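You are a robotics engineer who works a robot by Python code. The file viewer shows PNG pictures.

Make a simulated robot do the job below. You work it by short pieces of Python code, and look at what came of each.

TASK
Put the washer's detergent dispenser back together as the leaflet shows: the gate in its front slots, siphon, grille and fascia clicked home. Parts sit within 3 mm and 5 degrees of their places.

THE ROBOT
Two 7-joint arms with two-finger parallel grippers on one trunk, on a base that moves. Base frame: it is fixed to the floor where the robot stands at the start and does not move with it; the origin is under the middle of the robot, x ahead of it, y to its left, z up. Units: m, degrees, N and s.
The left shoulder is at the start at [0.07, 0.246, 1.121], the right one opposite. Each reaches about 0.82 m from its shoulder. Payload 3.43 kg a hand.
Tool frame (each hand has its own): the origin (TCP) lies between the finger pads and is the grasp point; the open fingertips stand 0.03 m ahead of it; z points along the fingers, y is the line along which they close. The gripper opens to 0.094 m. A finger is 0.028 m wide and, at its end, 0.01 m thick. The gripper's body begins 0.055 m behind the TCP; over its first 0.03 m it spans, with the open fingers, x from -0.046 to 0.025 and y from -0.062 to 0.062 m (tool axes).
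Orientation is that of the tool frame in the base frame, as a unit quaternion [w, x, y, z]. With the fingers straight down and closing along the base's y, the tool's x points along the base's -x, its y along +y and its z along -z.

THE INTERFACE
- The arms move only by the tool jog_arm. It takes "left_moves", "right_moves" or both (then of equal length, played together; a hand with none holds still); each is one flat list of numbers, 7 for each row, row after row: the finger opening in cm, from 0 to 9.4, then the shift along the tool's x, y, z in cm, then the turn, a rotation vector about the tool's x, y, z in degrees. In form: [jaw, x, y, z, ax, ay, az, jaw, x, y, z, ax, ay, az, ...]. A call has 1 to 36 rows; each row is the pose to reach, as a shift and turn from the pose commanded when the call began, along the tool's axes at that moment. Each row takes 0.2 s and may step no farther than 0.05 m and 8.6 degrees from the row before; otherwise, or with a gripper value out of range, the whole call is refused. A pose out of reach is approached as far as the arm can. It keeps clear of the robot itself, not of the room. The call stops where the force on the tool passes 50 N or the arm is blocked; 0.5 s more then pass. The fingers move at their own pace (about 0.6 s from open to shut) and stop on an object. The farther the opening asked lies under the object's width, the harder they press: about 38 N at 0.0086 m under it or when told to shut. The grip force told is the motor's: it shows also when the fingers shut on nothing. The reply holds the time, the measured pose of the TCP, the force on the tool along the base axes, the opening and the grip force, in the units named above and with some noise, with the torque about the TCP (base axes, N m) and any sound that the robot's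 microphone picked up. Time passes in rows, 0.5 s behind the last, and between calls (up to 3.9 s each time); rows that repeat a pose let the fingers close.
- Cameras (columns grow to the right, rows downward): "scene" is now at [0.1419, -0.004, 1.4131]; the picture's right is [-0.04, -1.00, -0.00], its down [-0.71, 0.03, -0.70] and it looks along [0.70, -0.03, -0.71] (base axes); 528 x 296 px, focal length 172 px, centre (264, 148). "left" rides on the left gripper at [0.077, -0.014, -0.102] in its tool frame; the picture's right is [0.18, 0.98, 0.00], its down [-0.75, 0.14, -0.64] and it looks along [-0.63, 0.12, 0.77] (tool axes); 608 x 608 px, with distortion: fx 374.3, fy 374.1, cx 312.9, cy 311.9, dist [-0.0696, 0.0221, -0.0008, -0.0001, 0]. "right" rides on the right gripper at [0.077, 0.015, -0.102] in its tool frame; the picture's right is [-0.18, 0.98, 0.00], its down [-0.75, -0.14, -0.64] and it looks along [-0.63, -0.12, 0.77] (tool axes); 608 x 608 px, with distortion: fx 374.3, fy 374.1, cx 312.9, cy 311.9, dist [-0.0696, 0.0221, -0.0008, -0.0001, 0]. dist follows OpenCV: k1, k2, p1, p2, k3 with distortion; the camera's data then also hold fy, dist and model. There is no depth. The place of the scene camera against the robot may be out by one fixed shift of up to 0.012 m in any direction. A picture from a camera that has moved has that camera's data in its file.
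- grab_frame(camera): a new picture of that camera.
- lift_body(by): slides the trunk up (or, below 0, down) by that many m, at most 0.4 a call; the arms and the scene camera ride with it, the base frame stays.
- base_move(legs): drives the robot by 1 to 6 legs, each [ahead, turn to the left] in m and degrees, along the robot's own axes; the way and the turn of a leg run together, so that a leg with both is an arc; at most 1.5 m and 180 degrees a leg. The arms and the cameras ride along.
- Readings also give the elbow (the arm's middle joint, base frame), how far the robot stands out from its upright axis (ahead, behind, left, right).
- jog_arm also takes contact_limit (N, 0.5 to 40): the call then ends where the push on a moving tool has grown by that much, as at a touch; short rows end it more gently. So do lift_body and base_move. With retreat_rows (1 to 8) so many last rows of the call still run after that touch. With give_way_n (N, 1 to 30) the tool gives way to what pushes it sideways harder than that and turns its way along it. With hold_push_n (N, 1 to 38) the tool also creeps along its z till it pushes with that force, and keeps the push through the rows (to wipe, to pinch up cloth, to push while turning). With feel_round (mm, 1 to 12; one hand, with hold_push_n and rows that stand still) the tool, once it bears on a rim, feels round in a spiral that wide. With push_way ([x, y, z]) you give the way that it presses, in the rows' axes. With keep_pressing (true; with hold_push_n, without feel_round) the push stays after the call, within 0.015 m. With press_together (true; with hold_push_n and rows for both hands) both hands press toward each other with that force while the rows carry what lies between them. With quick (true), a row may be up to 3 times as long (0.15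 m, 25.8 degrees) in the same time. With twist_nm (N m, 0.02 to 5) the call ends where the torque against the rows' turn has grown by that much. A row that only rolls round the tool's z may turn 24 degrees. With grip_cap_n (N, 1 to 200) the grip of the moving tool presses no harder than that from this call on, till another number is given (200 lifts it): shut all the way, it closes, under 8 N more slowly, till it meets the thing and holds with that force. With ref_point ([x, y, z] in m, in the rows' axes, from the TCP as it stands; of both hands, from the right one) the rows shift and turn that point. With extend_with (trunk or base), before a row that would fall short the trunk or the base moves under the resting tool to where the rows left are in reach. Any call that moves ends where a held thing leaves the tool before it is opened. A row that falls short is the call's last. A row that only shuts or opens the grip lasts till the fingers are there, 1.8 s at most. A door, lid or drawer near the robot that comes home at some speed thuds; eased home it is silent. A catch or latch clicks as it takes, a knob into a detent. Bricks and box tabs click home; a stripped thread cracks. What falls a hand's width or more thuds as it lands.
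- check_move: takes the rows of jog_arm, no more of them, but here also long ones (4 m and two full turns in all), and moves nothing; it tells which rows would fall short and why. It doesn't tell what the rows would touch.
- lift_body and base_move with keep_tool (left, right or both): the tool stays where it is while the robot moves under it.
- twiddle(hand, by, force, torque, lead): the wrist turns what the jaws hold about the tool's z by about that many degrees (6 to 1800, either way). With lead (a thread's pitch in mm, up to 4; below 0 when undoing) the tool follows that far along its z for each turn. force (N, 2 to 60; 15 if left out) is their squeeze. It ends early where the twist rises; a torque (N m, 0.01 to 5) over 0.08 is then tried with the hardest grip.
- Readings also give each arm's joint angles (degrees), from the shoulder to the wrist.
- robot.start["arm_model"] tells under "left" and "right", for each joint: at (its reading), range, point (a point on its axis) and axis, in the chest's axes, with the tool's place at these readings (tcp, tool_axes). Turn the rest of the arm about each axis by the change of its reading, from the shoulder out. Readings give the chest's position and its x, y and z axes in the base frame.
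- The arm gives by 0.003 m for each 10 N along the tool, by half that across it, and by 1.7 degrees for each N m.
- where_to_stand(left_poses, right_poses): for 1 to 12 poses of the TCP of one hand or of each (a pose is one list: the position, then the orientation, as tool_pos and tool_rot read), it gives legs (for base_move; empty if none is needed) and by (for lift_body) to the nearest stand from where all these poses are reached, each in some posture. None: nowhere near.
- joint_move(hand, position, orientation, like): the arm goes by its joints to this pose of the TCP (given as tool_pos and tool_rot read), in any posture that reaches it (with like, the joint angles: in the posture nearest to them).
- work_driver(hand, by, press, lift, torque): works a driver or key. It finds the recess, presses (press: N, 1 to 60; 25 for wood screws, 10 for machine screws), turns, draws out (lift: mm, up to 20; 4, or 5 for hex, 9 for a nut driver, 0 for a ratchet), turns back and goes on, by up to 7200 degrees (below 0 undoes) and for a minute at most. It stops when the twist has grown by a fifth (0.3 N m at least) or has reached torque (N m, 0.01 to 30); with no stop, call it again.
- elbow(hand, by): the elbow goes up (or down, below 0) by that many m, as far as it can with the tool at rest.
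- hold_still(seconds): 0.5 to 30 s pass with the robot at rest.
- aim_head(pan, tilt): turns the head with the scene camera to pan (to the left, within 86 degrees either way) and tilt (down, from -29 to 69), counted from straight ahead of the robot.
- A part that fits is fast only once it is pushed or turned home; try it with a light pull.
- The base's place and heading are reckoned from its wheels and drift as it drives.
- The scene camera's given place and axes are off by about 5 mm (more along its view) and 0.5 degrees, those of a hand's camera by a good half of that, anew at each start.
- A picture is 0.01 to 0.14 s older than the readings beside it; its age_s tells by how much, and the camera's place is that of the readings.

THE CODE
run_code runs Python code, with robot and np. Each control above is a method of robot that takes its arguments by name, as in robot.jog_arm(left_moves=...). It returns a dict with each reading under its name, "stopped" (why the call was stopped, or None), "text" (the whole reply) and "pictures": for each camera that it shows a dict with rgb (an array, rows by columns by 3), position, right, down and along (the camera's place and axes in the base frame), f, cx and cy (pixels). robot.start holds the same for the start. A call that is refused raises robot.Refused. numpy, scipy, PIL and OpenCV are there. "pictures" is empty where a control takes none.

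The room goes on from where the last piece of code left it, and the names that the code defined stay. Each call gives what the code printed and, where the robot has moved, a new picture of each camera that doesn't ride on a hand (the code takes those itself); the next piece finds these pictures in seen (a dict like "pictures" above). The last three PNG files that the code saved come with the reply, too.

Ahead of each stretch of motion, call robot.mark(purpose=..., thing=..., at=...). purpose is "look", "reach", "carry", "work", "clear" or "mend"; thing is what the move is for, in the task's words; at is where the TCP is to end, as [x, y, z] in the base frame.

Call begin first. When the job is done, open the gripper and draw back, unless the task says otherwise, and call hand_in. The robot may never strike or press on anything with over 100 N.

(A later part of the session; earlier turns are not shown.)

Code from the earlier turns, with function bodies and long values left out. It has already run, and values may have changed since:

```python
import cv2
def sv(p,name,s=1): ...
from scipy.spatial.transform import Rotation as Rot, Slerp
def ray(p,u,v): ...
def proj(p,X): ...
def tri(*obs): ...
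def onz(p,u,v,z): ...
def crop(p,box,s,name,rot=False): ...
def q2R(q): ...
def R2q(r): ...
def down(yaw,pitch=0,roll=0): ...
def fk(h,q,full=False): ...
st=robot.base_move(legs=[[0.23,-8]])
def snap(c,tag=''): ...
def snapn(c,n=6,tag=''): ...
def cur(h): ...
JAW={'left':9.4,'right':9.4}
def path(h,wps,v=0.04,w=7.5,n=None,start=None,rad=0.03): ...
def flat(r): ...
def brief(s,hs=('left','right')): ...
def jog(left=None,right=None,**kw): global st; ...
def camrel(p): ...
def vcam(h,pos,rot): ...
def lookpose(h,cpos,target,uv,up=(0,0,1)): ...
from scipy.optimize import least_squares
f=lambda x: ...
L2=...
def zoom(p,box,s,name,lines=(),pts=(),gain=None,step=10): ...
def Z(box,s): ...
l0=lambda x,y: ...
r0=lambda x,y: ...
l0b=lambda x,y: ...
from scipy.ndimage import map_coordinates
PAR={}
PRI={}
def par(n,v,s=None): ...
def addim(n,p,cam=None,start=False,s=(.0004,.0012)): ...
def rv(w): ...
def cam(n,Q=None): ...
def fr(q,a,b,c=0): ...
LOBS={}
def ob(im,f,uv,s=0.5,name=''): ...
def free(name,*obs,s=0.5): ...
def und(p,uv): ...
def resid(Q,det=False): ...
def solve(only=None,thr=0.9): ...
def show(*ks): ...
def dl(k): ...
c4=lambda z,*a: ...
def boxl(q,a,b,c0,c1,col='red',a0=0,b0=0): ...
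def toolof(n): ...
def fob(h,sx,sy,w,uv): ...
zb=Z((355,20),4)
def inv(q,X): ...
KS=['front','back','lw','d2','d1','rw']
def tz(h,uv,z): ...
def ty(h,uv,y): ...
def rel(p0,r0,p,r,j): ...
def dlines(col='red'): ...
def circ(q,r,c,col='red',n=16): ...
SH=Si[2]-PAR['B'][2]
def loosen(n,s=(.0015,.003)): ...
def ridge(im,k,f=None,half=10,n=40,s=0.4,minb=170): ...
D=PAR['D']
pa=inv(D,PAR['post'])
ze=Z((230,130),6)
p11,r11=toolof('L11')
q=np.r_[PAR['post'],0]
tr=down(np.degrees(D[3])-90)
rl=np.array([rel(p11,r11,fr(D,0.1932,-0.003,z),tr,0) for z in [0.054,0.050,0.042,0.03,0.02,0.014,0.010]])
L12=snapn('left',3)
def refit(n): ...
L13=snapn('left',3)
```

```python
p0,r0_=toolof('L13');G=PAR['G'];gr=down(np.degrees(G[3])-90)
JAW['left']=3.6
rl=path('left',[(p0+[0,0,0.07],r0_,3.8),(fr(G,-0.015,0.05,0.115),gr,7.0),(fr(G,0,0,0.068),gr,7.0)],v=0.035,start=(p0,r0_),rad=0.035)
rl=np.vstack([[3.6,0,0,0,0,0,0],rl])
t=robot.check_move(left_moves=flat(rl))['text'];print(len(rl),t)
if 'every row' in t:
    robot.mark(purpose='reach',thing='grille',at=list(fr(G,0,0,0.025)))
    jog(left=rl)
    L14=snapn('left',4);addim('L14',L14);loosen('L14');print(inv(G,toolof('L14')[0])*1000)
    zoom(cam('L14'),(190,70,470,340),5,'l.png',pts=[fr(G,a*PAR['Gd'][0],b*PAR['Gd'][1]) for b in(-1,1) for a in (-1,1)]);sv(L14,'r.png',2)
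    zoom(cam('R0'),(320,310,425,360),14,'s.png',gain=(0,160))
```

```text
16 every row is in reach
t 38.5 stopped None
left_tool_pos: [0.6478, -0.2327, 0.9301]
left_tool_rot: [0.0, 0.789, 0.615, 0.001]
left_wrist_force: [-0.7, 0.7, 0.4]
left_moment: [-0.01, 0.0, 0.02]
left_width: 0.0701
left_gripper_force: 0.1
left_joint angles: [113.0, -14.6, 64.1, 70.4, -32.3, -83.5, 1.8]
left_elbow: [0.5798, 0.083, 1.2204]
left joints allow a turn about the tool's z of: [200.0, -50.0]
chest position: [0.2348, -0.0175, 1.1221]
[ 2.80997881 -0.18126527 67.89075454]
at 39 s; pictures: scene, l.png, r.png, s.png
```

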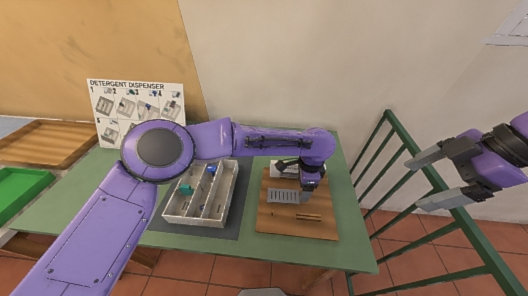

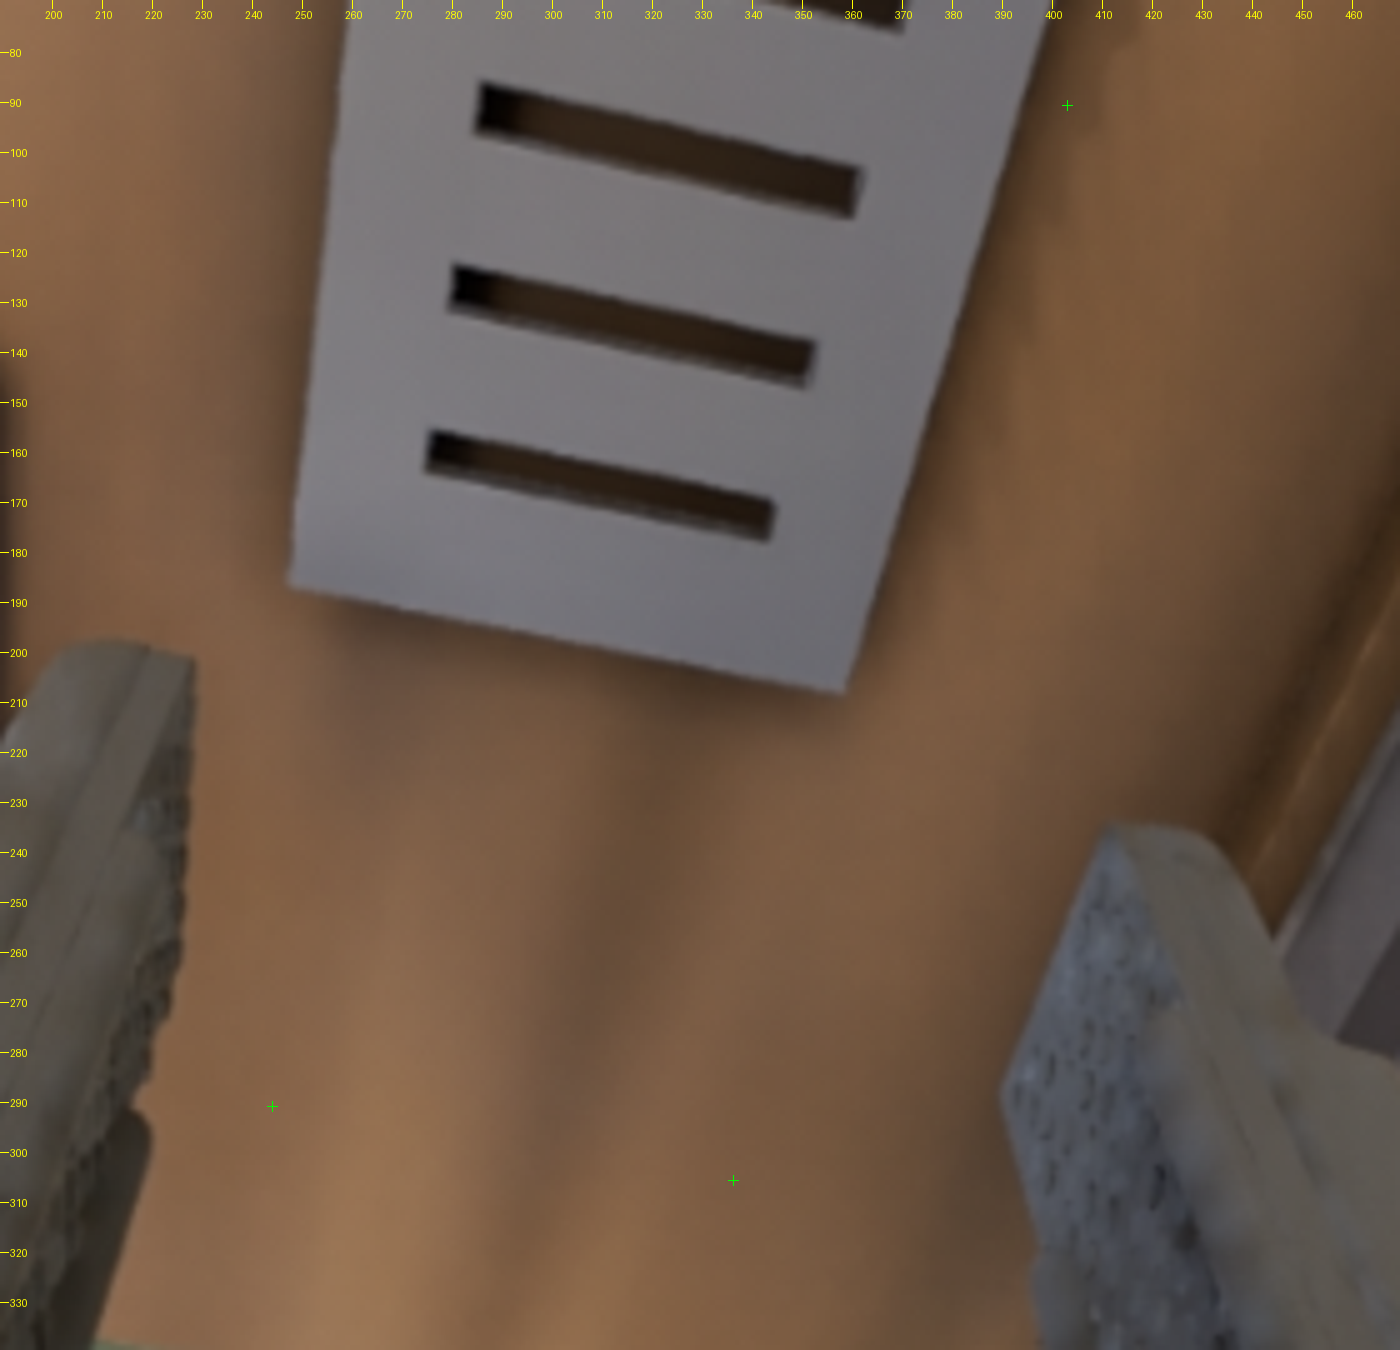

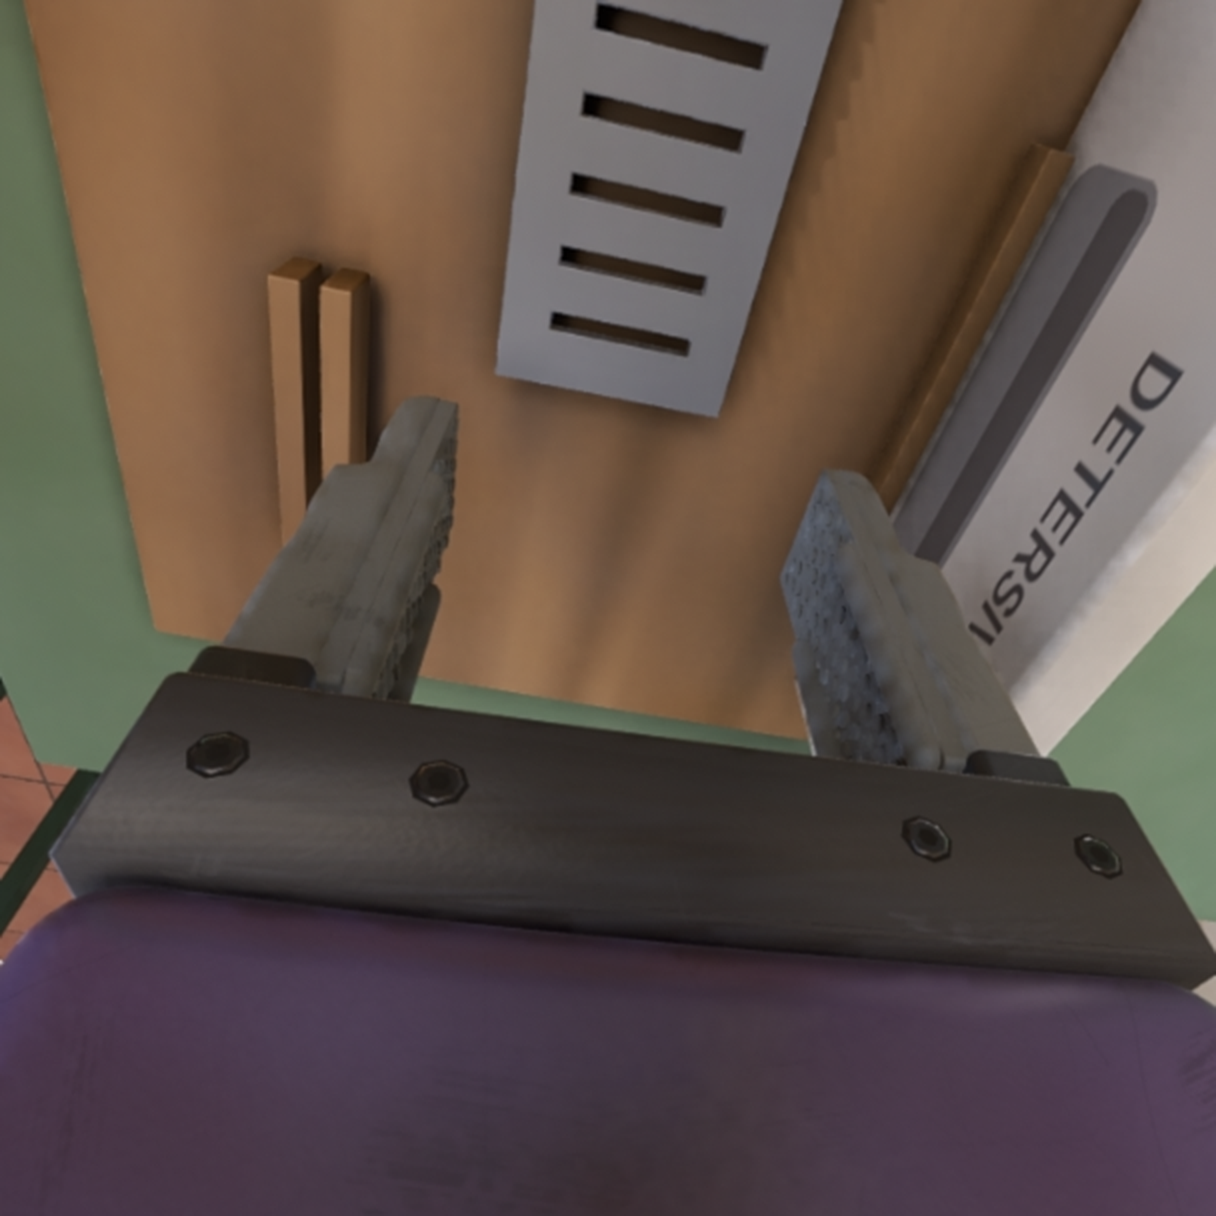

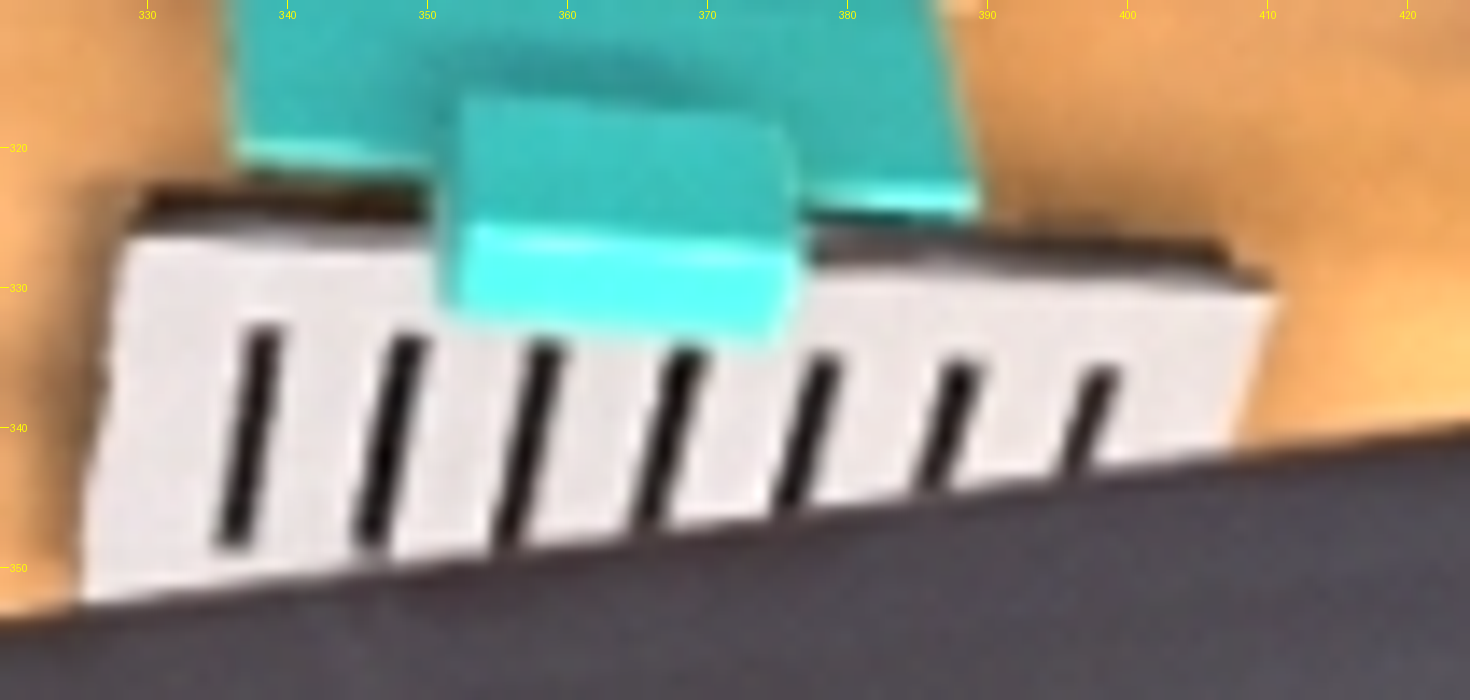

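```python
R5=snapn('right',4);addim('R5',R5);L15=snapn('left',3);S5=snapn('scene',4);addim('S5',S5)
print(np.abs(L15['rgb'].astype(int)-L14['rgb']).mean())
zf=Z((190,70),5);c=cam('L14')
for uv in [(286,585),(846,695),(349,0),(1051,0)]: print(inv(G,onz(c,*zf(*uv),G[2]))*1000)
Fd=PAR['Fd']
zoom(cam('R5'),(145,50,460,365),4,'r.png',lines=boxl(PAR['F'],Fd[0],Fd[1],0,-Fd[2])+boxl(PAR['B'],*PAR['Bd'],0,0)+dlines());zoom(S5,(140,140,350,250),7,'s.png')
```

```text
0.8236353373153278
[-30.88645291   4.16673315  -0.0441015 ]
[23.06134729  3.95494579 -0.0441015 ]
[-30.5961155   52.34271995  -0.0441015 ]
[23.0523771  63.43006596 -0.0441015 ]
at 39 s; pictures: r.png, s.png
```

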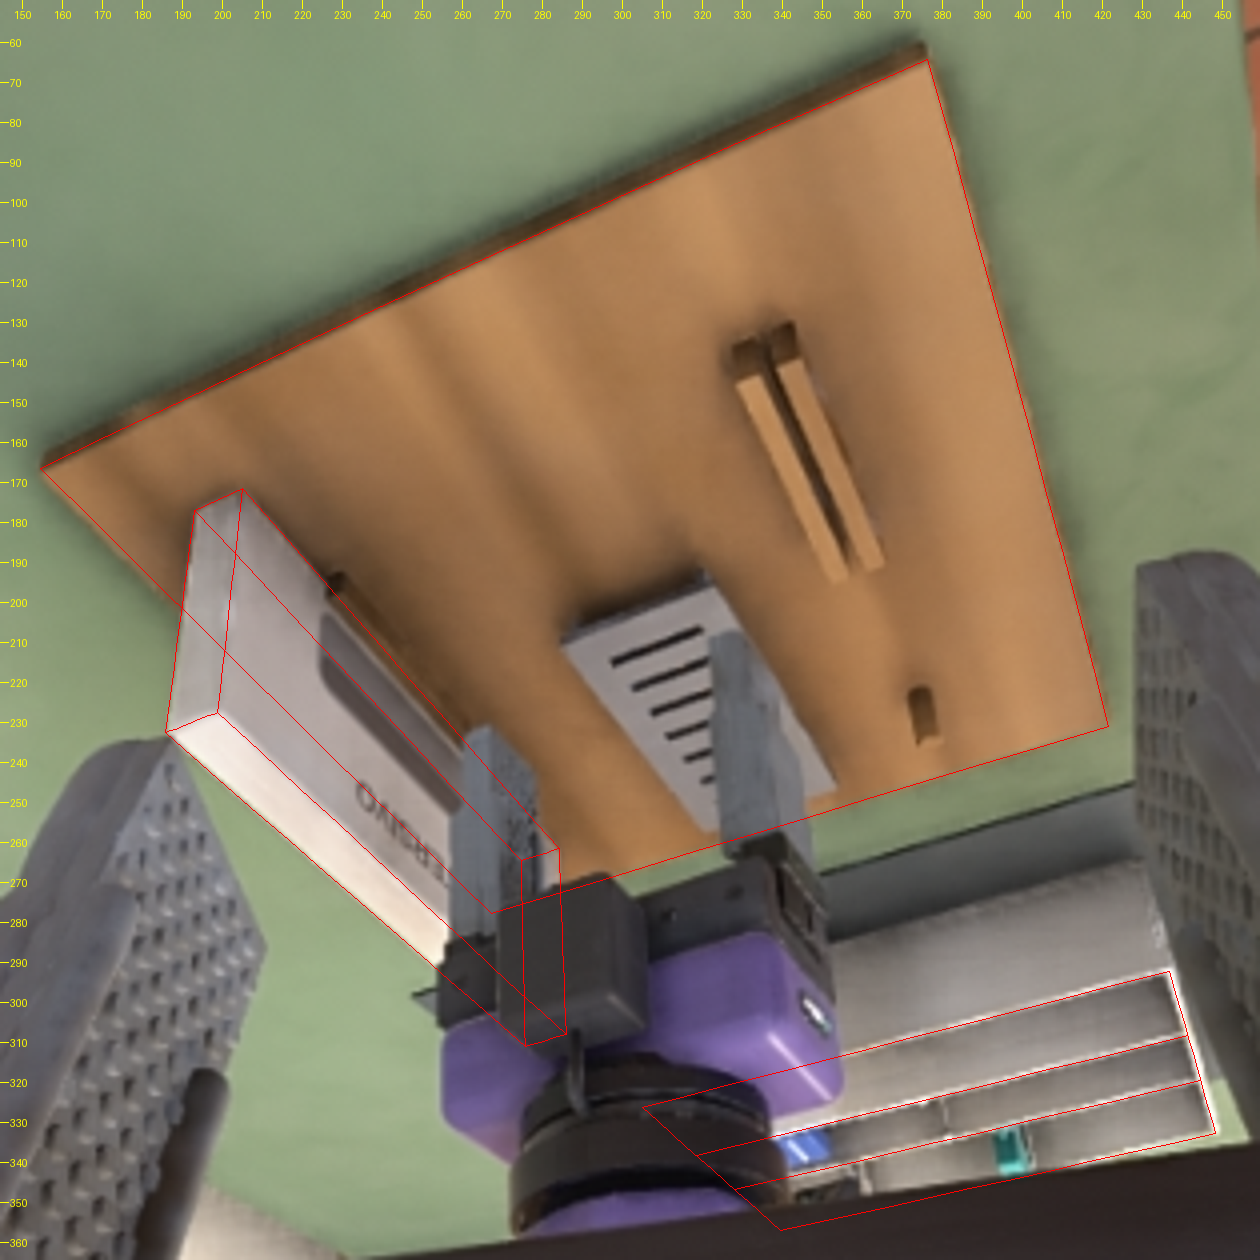

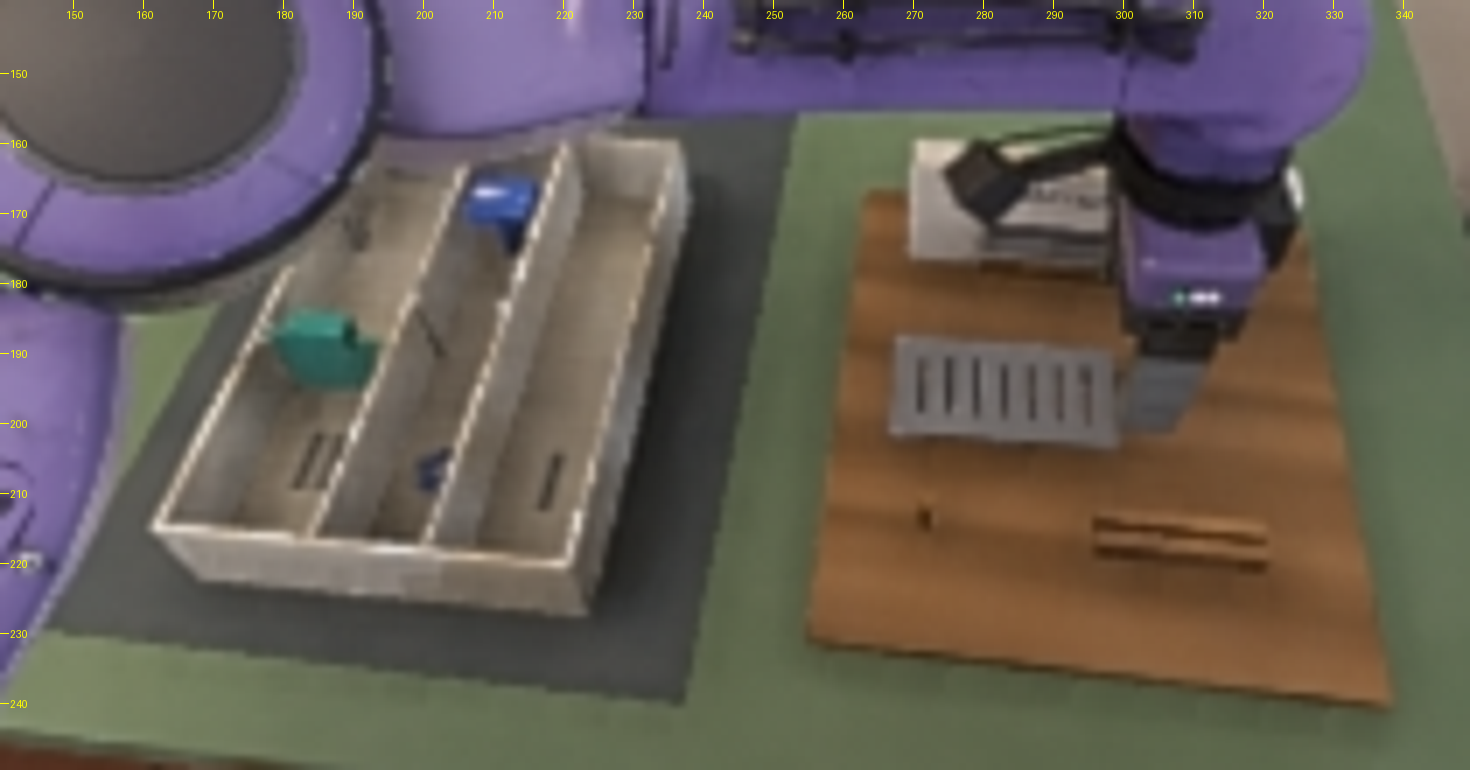

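```python
c4_=cam('L4')
for a in [[(349,187),(588,240),(577,275),(339,221)],[(240,530),(454,573),(446,598),(232,555)],[(153,803),(346,838),(338,858),(146,824)]]:
    X=np.array([inv(G,onz(c4_,*zb(*uv),G[2]))*1000 for uv in a]);print(X.mean(0).round(2),np.ptp(X,axis=0).round(1))
zg=Z((320,310),14)
print('skirt',[(inv(G,onz(cam('R0'),*zg(*uv),PAR['B'][2]))*1000).round(1) for uv in [(146,185),(1226,240)]])
G2=np.r_[fr(G,-0.0038,0.0606),G[3]-np.radians(0.18)]
gp=fr(G2,0,0.008,0.0252);gr=down(np.degrees(G2[3])-90);p0,r0_=toolof('L14')
rl=path('left',[(gp+[0,0,0.028],gr,7.0),(gp,gr,6.8)],v=0.022,start=(p0,r0_),rad=0.02)
robot.mark(purpose='reach',thing='grille',at=list(gp))
jog(left=rl)
L16=snapn('left',3);addim('L16',L16);loosen('L16');print(inv(G2,toolof('L16')[0])*1000)
zoom(cam('L16'),(190,70,470,370),4,'l.png',pts=[fr(G2,a*PAR['Gd'][0],b*PAR['Gd'][1]) for b in(-1,1) for a in (-1,1)])
```

```text
[-0.01 41.89 -0.04] [32.1  3.9  0. ]
[ 0.07  0.05 -0.04] [32.1  3.6  0. ]
[  0.14 -41.88  -0.04] [31.9  3.9  0. ]
skirt [array([-21.2, -53.8, -13.9]), array([-21.8,  56.1, -13.9])]
t 40.6 stopped None
left_tool_pos: [0.6593, -0.1635, 0.8874]
left_tool_rot: [-0.001, 0.792, 0.61, 0.002]
left_wrist_force: [0.0, -0.2, -0.3]
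left_moment: [0.02, -0.02, 0.0]
left_width: 0.0667
left_gripper_force: 0.0
left_joint angles: [112.6, -3.7, 59.3, 85.4, -41.0, -74.0, -0.4]
left_elbow: [0.5981, 0.1384, 1.2168]
left joints allow a turn about the tool's z of: [190.0, -110.0]
chest position: [0.2348, -0.0174, 1.1225]
[ 1.12697817  9.89343251 25.15372348]
at 41 s; pictures: scene, l.png
```

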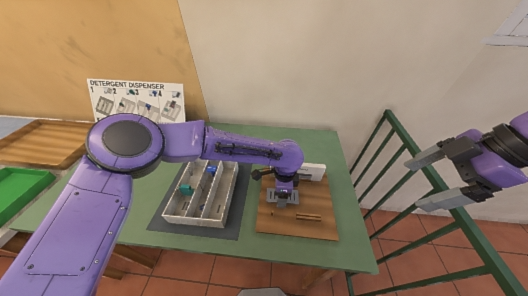

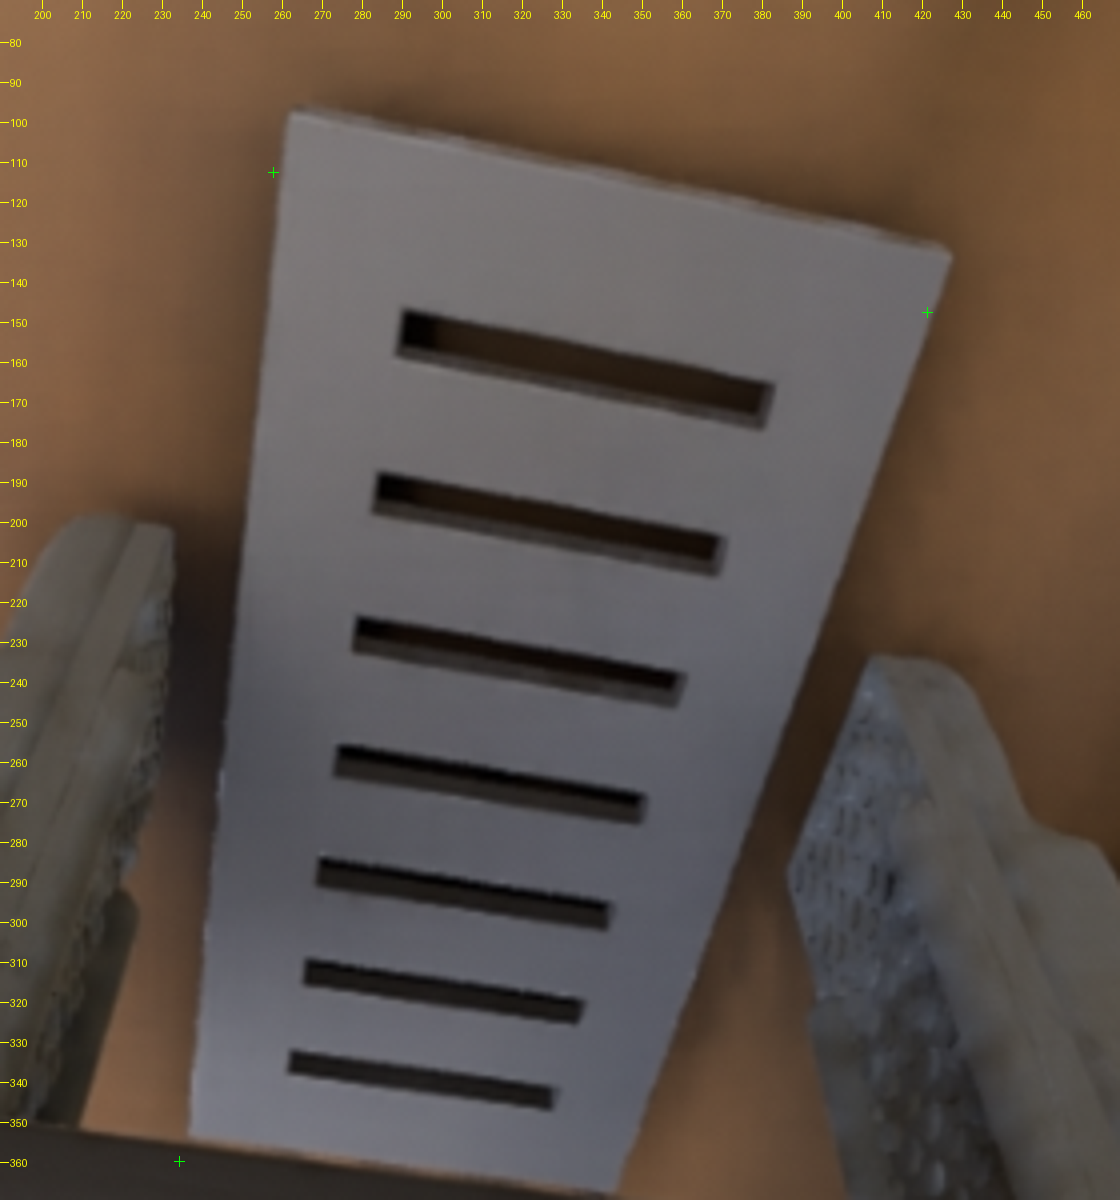

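```python
zh=Z((190,70),4);gw,gl=PAR['Gd'][:2];pit=0.01396
def pnp(h,X,uv,x0,free=(0,1,2,3,4,5)):
    c=cam('t'+h);x0=np.array(x0,float);free=list(free)
    def full(v): x=x0.copy();x[free]=v;return x
    def f(v): x=full(v);return (proj(c,np.array(X)@rv(x[3:]).T+x[:3])-np.array(uv)).ravel()
    s=least_squares(f,x0[free],x_scale=0.001);x=full(s.x);print('pos mm',(x[:3]*1000).round(2),'rot deg',np.degrees(x[3:]).round(2),'rms',np.sqrt(np.mean(s.fun**2)).round(2));return x
X=[(gl,-gw,0),(gl,gw,0),(3*pit,0,0),(0,0,0),(-3*pit,0,0),(-gl,-gw,0)]
uv=[zh(290,112),zh(953,256),c4(zh,(401,307),(776,384),(765,431),(394,354)),c4(zh,(337,743),(648,794),(641,826),(332,775)),c4(zh,(290,1049),(559,1089),(553,1113),(286,1072)),zh(188,1136)]
gx=pnp('left',X,uv,[-0.006,0,0.025,0,0,0]);gx=pnp('left',X,uv,[-0.006,0,0.025,0,0,0],(0,1,2,5))
```

```text
pos mm [-5.64 -0.39 25.77] rot deg [-0.27 -0.44  0.1 ] rms 0.29
pos mm [-5.54 -0.42 25.54] rot deg [0.   0.   0.08] rms 0.36
at 41 s; pictures: none, as the robot has not moved
```

```python
jog(left=np.array([[0,0,-0.04,0.07,0,0,0]]))
L17=snapn('left',3);addim('L17',L17)
zoom(cam('L17'),(190,70,470,370),4,'s.png')
if 0.049<st['left_width']<0.056:
    D=PAR['D'];tp=fr(D,0.1794-0.0056,-0.003,0.025+0.014+0.007);tr=down(np.degrees(D[3]))
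    p0,r0_=toolof('L17')
    pm=np.array([0.70,-0.03,0.985])
    rl=path('left',[(p0+[0,0.005,0.09],r0_,0),(pm,down(np.degrees(D[3])-45),0),(np.r_[tp[:2],0.98],tr,0),(tp,tr,0)],v=0.033,start=(p0,r0_),rad=0.025)
    t=robot.check_move(left_moves=flat(rl))['text'];print(len(rl),t)
    if 'every row' in t:
        robot.mark(purpose='carry',thing='grille',at=list(fr(D,0.1738,-0.003,0.029)))
        jog(left=rl)
        L18=snapn('left',4);addim('L18',L18);loosen('L18');print(inv(D,toolof('L18')[0])*1000)
        zoom(cam('L18'),(0,0,608,400),2,'r.png',lines=dlines(),step=50);zoom(cam('L18'),(190,70,470,370),4,'l.png')
```

```text
t 41.8 stopped None
left_tool_pos: [0.6582, -0.1634, 0.8873]
left_tool_rot: [-0.001, 0.792, 0.61, 0.002]
left_wrist_force: [1.1, -0.3, 1.1]
left_moment: [-0.01, 0.01, 0.0]
left_width: 0.053
left_gripper_force: 37.5
left_joint angles: [112.8, -3.8, 59.2, 85.5, -41.0, -73.8, -0.3]
left_elbow: [0.5981, 0.1384, 1.2168]
left joints allow a turn about the tool's z of: [190.0, -110.0]
chest position: [0.2339, -0.0174, 1.1228]
18 every row is in reach
t 45.9 stopped None
left_tool_pos: [0.7826, 0.0794, 0.9459]
left_tool_rot: [0.001, 0.14, 0.99, -0.001]
left_wrist_force: [0.3, -1.1, 0.1]
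left_moment: [0.03, 0.01, -0.02]
left_width: 0.053
left_gripper_force: 38.1
left_joint angles: [134.0, 22.2, 32.3, 95.5, -26.9, -68.1, 49.4]
left_elbow: [0.5638, 0.281, 1.2939]
left joints allow a turn about the tool's z of: [250.0, -160.0]
chest position: [0.2348, -0.0186, 1.122]
[171.80438753  -4.38596723  47.47243791]
at 46 s; pictures: scene, s.png, r.png, l.png
```

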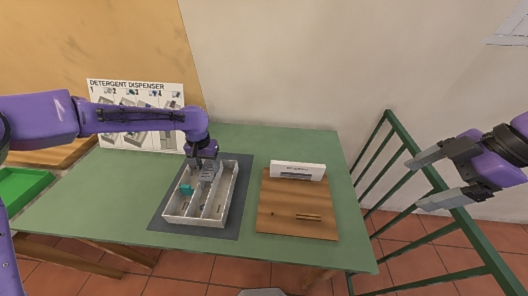

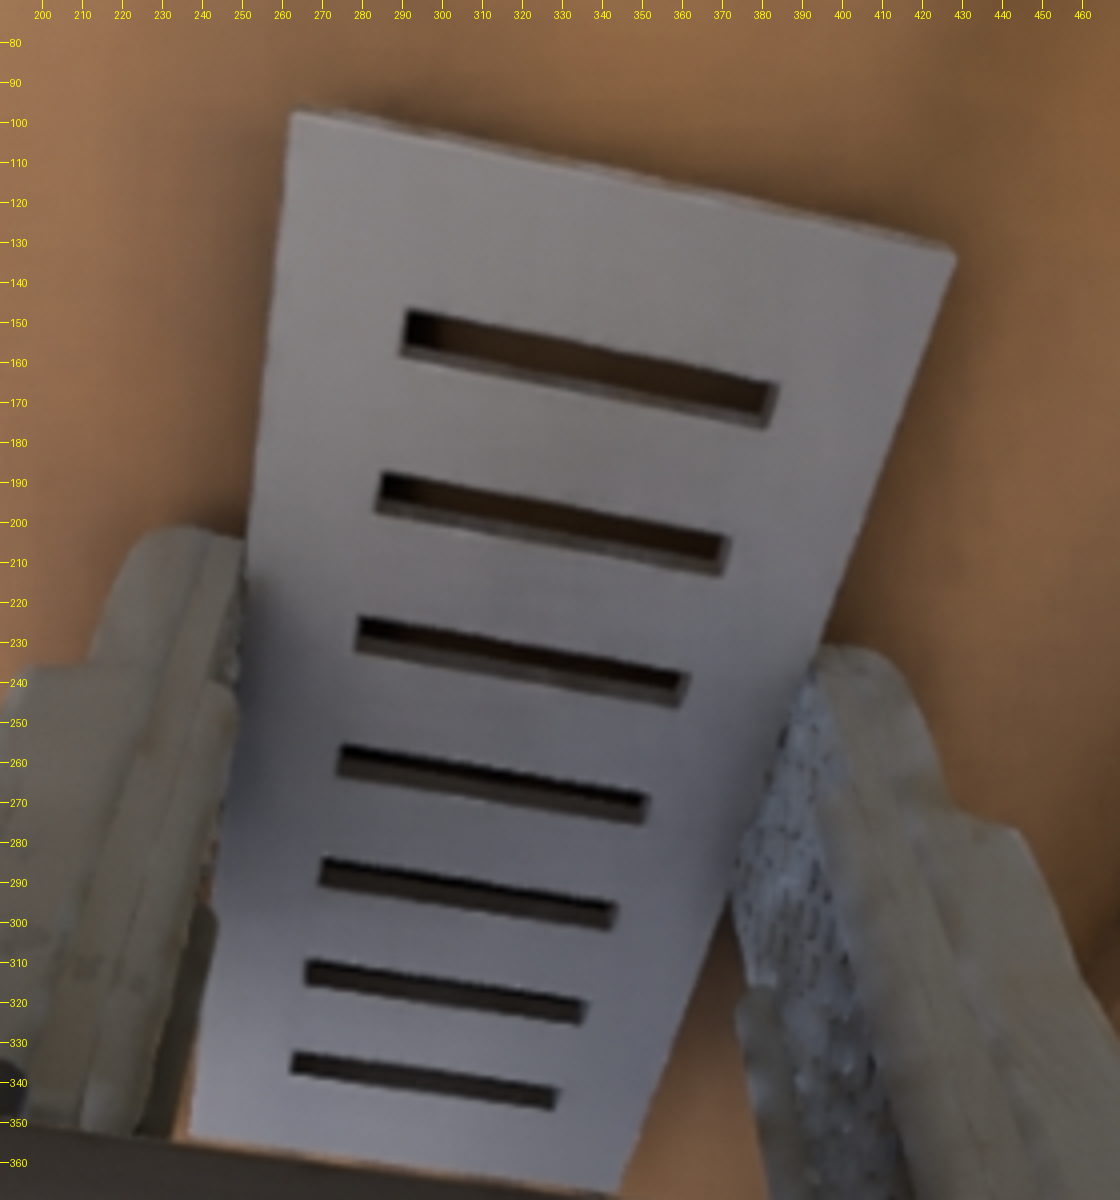

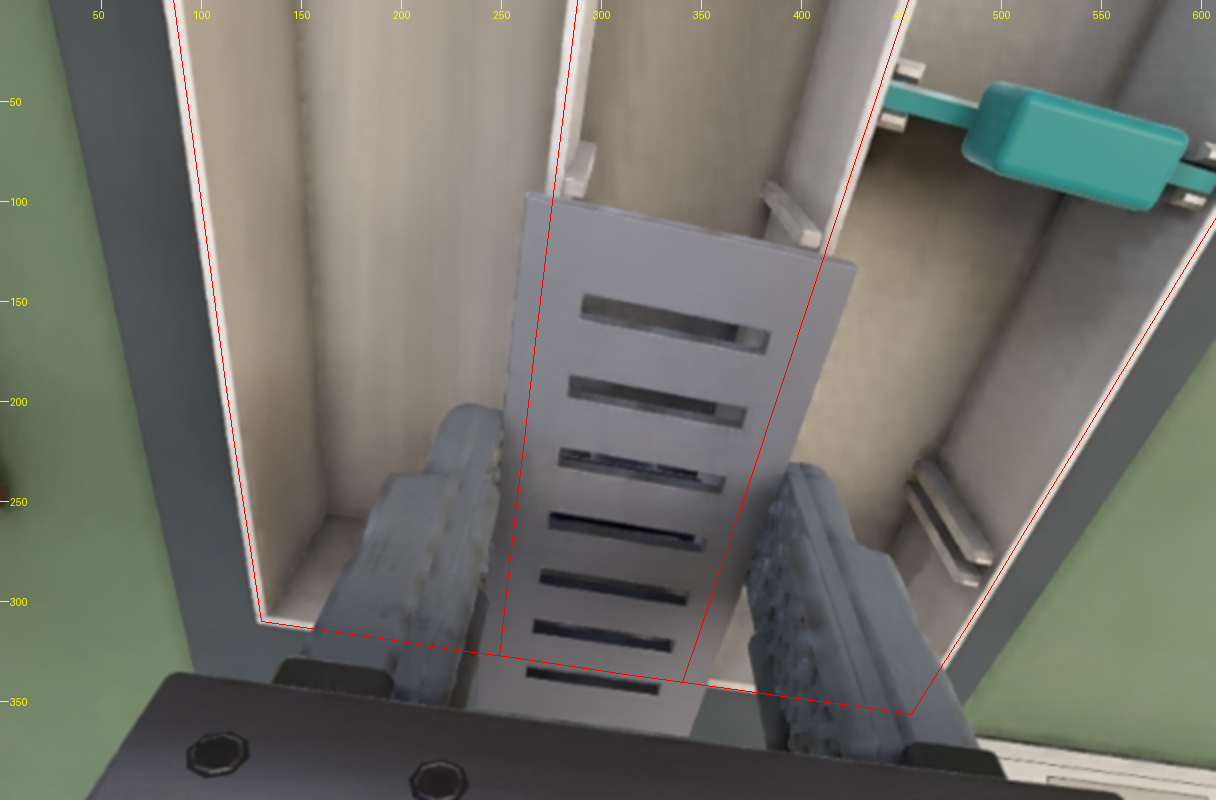

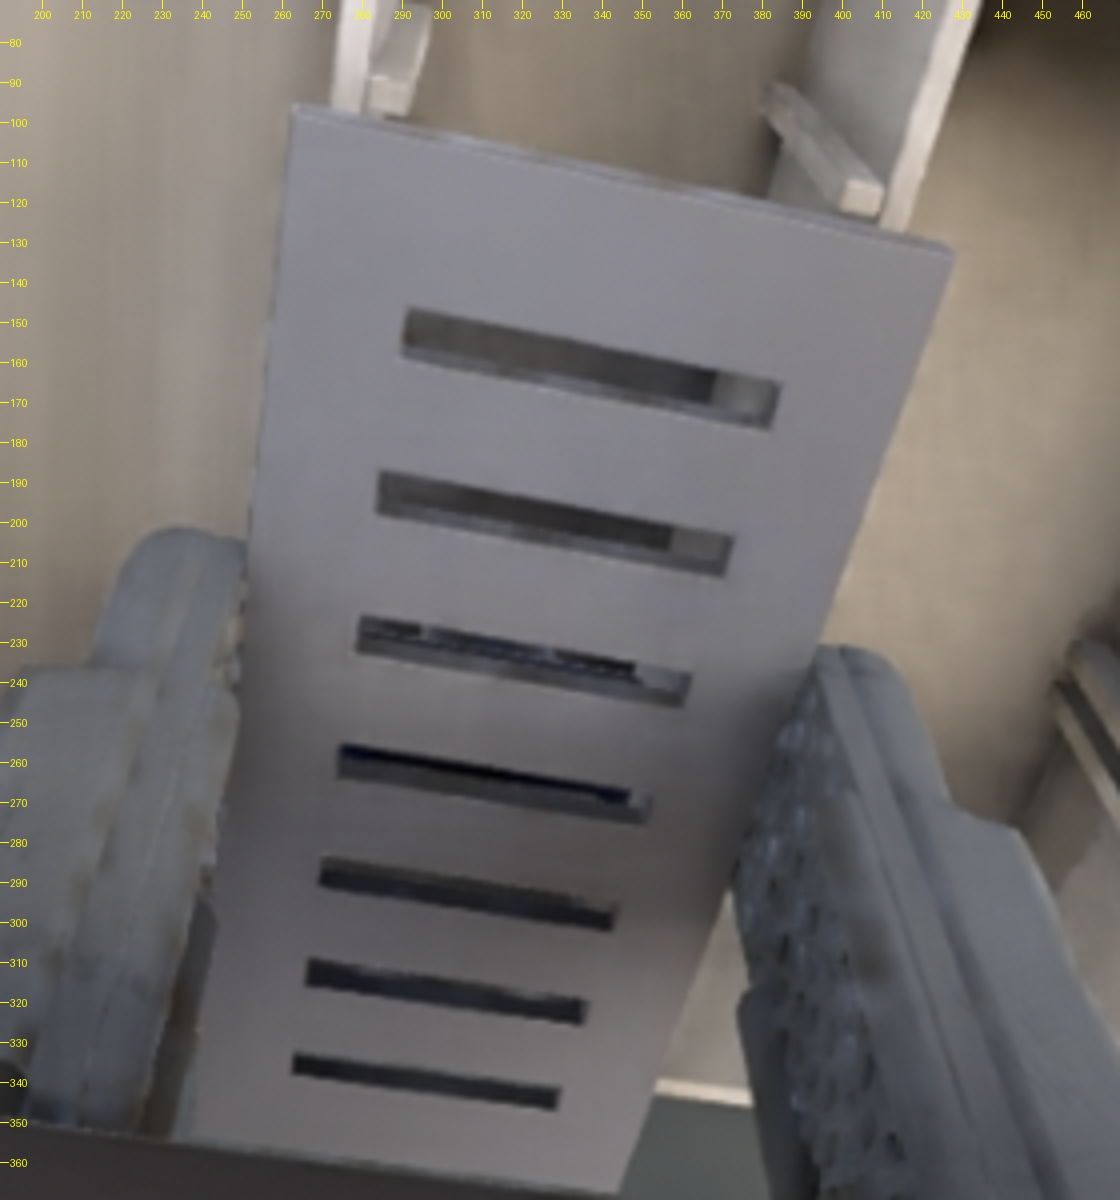

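```python
[ridge('L18',k) for k in KS]
free('ribR',('L18',zh(389,95)));free('ribL',('L18',zh(860,197)))
solve(thr=1.2);p18,r18=refit('L18');show('iL18','cleft','D','Dd');D=PAR['D']
for k in ['post','ribL','ribR']: print(k,(inv(D,PAR[k])*1000).round(1))
gw,gl=PAR['Gd'][:2]
X=[(gl,-gw,0),(gl,gw,0),(3*pit,0,0),(0,0,0),(-3*pit,0,0)]
uv=[zh(292,112),zh(957,257),c4(zh,(406,306),(783,384),(772,431),(398,354)),c4(zh,(340,743),(654,794),(647,826),(335,776)),c4(zh,(293,1051),(563,1089),(557,1113),(289,1073))]
gx=pnp('left',X,uv,[-0.006,0,0.025,0,0,0])
for e in [-1,0,1]: print(inv(D,p18+r18.apply(gx[:3]+rv(gx[3:])@[e*gl,0,0]))*1000)
print('rot err',(r18.inv()*down(np.degrees(D[3]))).as_rotvec(degrees=True))
rr=[inv(D,onz(cam('L11'),*ze(*u),D[2]-0.0023))[:2]*1000 for u in [(492,98),(596,117)]];print(rr)
lf=lambda x,y:und(L2,[(130+(1170-x)/9-.5,(1170-y)/9-.5)])[0,:2]
src=np.array([lf(*u) for u in [(216,105),(987,210),(225,323),(472.5,360),(203,737),(457,783)]]);ra=(rr[0][0]+rr[1][0])/2
dst=np.array([(236.4,91.3),(236.4,-91.3),(ra,86.3),(ra,27.3),(98.3,86.3),(98.3,27.3)])
H,_=cv2.findHomography(src,dst)
print(cv2.perspectiveTransform(np.array([[lf(*u) for u in [(490,140),(721,174),(716,712),(479,668),(600,421),(603,356),(604,229),(596,615)]]]),H).round(1))
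```

```text
rms 0.327
rms 0.327
rms 0.327
[None, ('back', 5, 2.87, -0.1), ('lw', 19, 2.8, -0.0), ('d2', 6, 2.77, -0.0), None, ('rw', 21, 2.89, 0.0)]
tcp [172.76  -4.56  47.4 ]
iL18 [-0.0004  0.0006  0.0006 -0.0004 -0.0001  0.002 ] +- [0.0002 0.0002 0.0001 0.0011 0.0008 0.001 ]
cleft [-0.0013  0.0021  0.0013  0.0022  0.003  -0.0058] +- [0.0003 0.0005 0.0008 0.0008 0.0012 0.0011]
D [ 0.6172  0.1316  0.8978 -0.2781] +- [0.0003 0.0004 0.0009 0.0014]
Dd [ 0.2364  0.0913 -0.0284  0.0225] +- [0.0003 0.0001 0.0001 0.0001]
post [193.1  -3.1 -13.9]
ribL [122.7  18.9  -0.3]
ribR [122.7 -24.9  -0.4]
pos mm [-5.53 -0.08 25.61] rot deg [-0.36 -0.28  0.06] rms 0.16
[234.98357379  -4.87667538  22.15864922]
[178.3273835   -4.65463348  21.80638707]
[121.67119321  -4.43259158  21.45412493]
rot err [-0.01345372  0.07632322 -0.15967908]
[array([184.65195777,  26.70037334]), array([191.90461857,  26.79477328])]
[[[237.2  24.9]
  [236.6 -29.7]
  [121.9 -31. ]
  [122.8  23.1]
  [179.2  -2.9]
  [193.3  -3.2]
  [221.   -2.6]
  [138.   -3.3]]]
at 46 s; pictures: none, as the robot has not moved
```

```python
tr=down(np.degrees(D[3]))*Rot.from_rotvec([0.2,0.2,-0.05],degrees=True)
rl=np.array([rel(p18,r18,fr(D,0.1741,-0.0028,z),tr,0) for z in [0.045,0.041,0.037,0.033,0.029,0.026,0.023]])
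robot.mark(purpose='work',thing='grille',at=list(fr(D,0.174,-0.003,0.0285)))
jog(left=rl,contact_limit=10)
L19=snapn('left',3);addim('L19',L19);loosen('L19');print(inv(D,toolof('L19')[0])*1000)
p19,r19=refit('L19')
zoom(cam('L19'),(0,0,608,400),2,'r.png',lines=dlines(),step=50);zoom(cam('L19'),(190,70,470,370),4,'l.png')
```

```text
t 47.7 stopped stopped in row 7 (left hand): the force on the tool changed by as much as was asked; the commanded pose now lies on the row's line, as far along as the tool got
left_tool_pos: [0.7867, 0.0807, 0.9303]
left_tool_rot: [-0.001, 0.138, 0.99, 0.0]
left_wrist_force: [-2.1, -0.8, 0.4]
left_moment: [0.0, 0.11, 0.01]
left_width: 0.053
left_gripper_force: 37.6
left_joint angles: [131.2, 22.1, 32.5, 94.1, -28.4, -67.2, 49.1]
left_elbow: [0.5725, 0.2801, 1.2867]
left joints allow a turn about the tool's z of: [250.0, -160.0]
chest position: [0.2346, -0.0173, 1.122]
stopped in row 7 (left hand): the force on the tool changed by as much as was asked; the commanded pose now lies on the row's line, as far along as the tool got
[177.64834054  -1.01304642  30.07891898]
rms 0.33
rms 0.332
[None, ('back', 5, 2.95, 0.0), ('lw', 17, 2.8, 0.0), ('d2', 5, 2.78, 0.1), ('d1', 4, 2.86, 0.5), ('rw', 21, 2.88, -0.1)]
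tcp [174.89  -2.54  31.35]
at 48 s; pictures: scene, r.png, l.png
```

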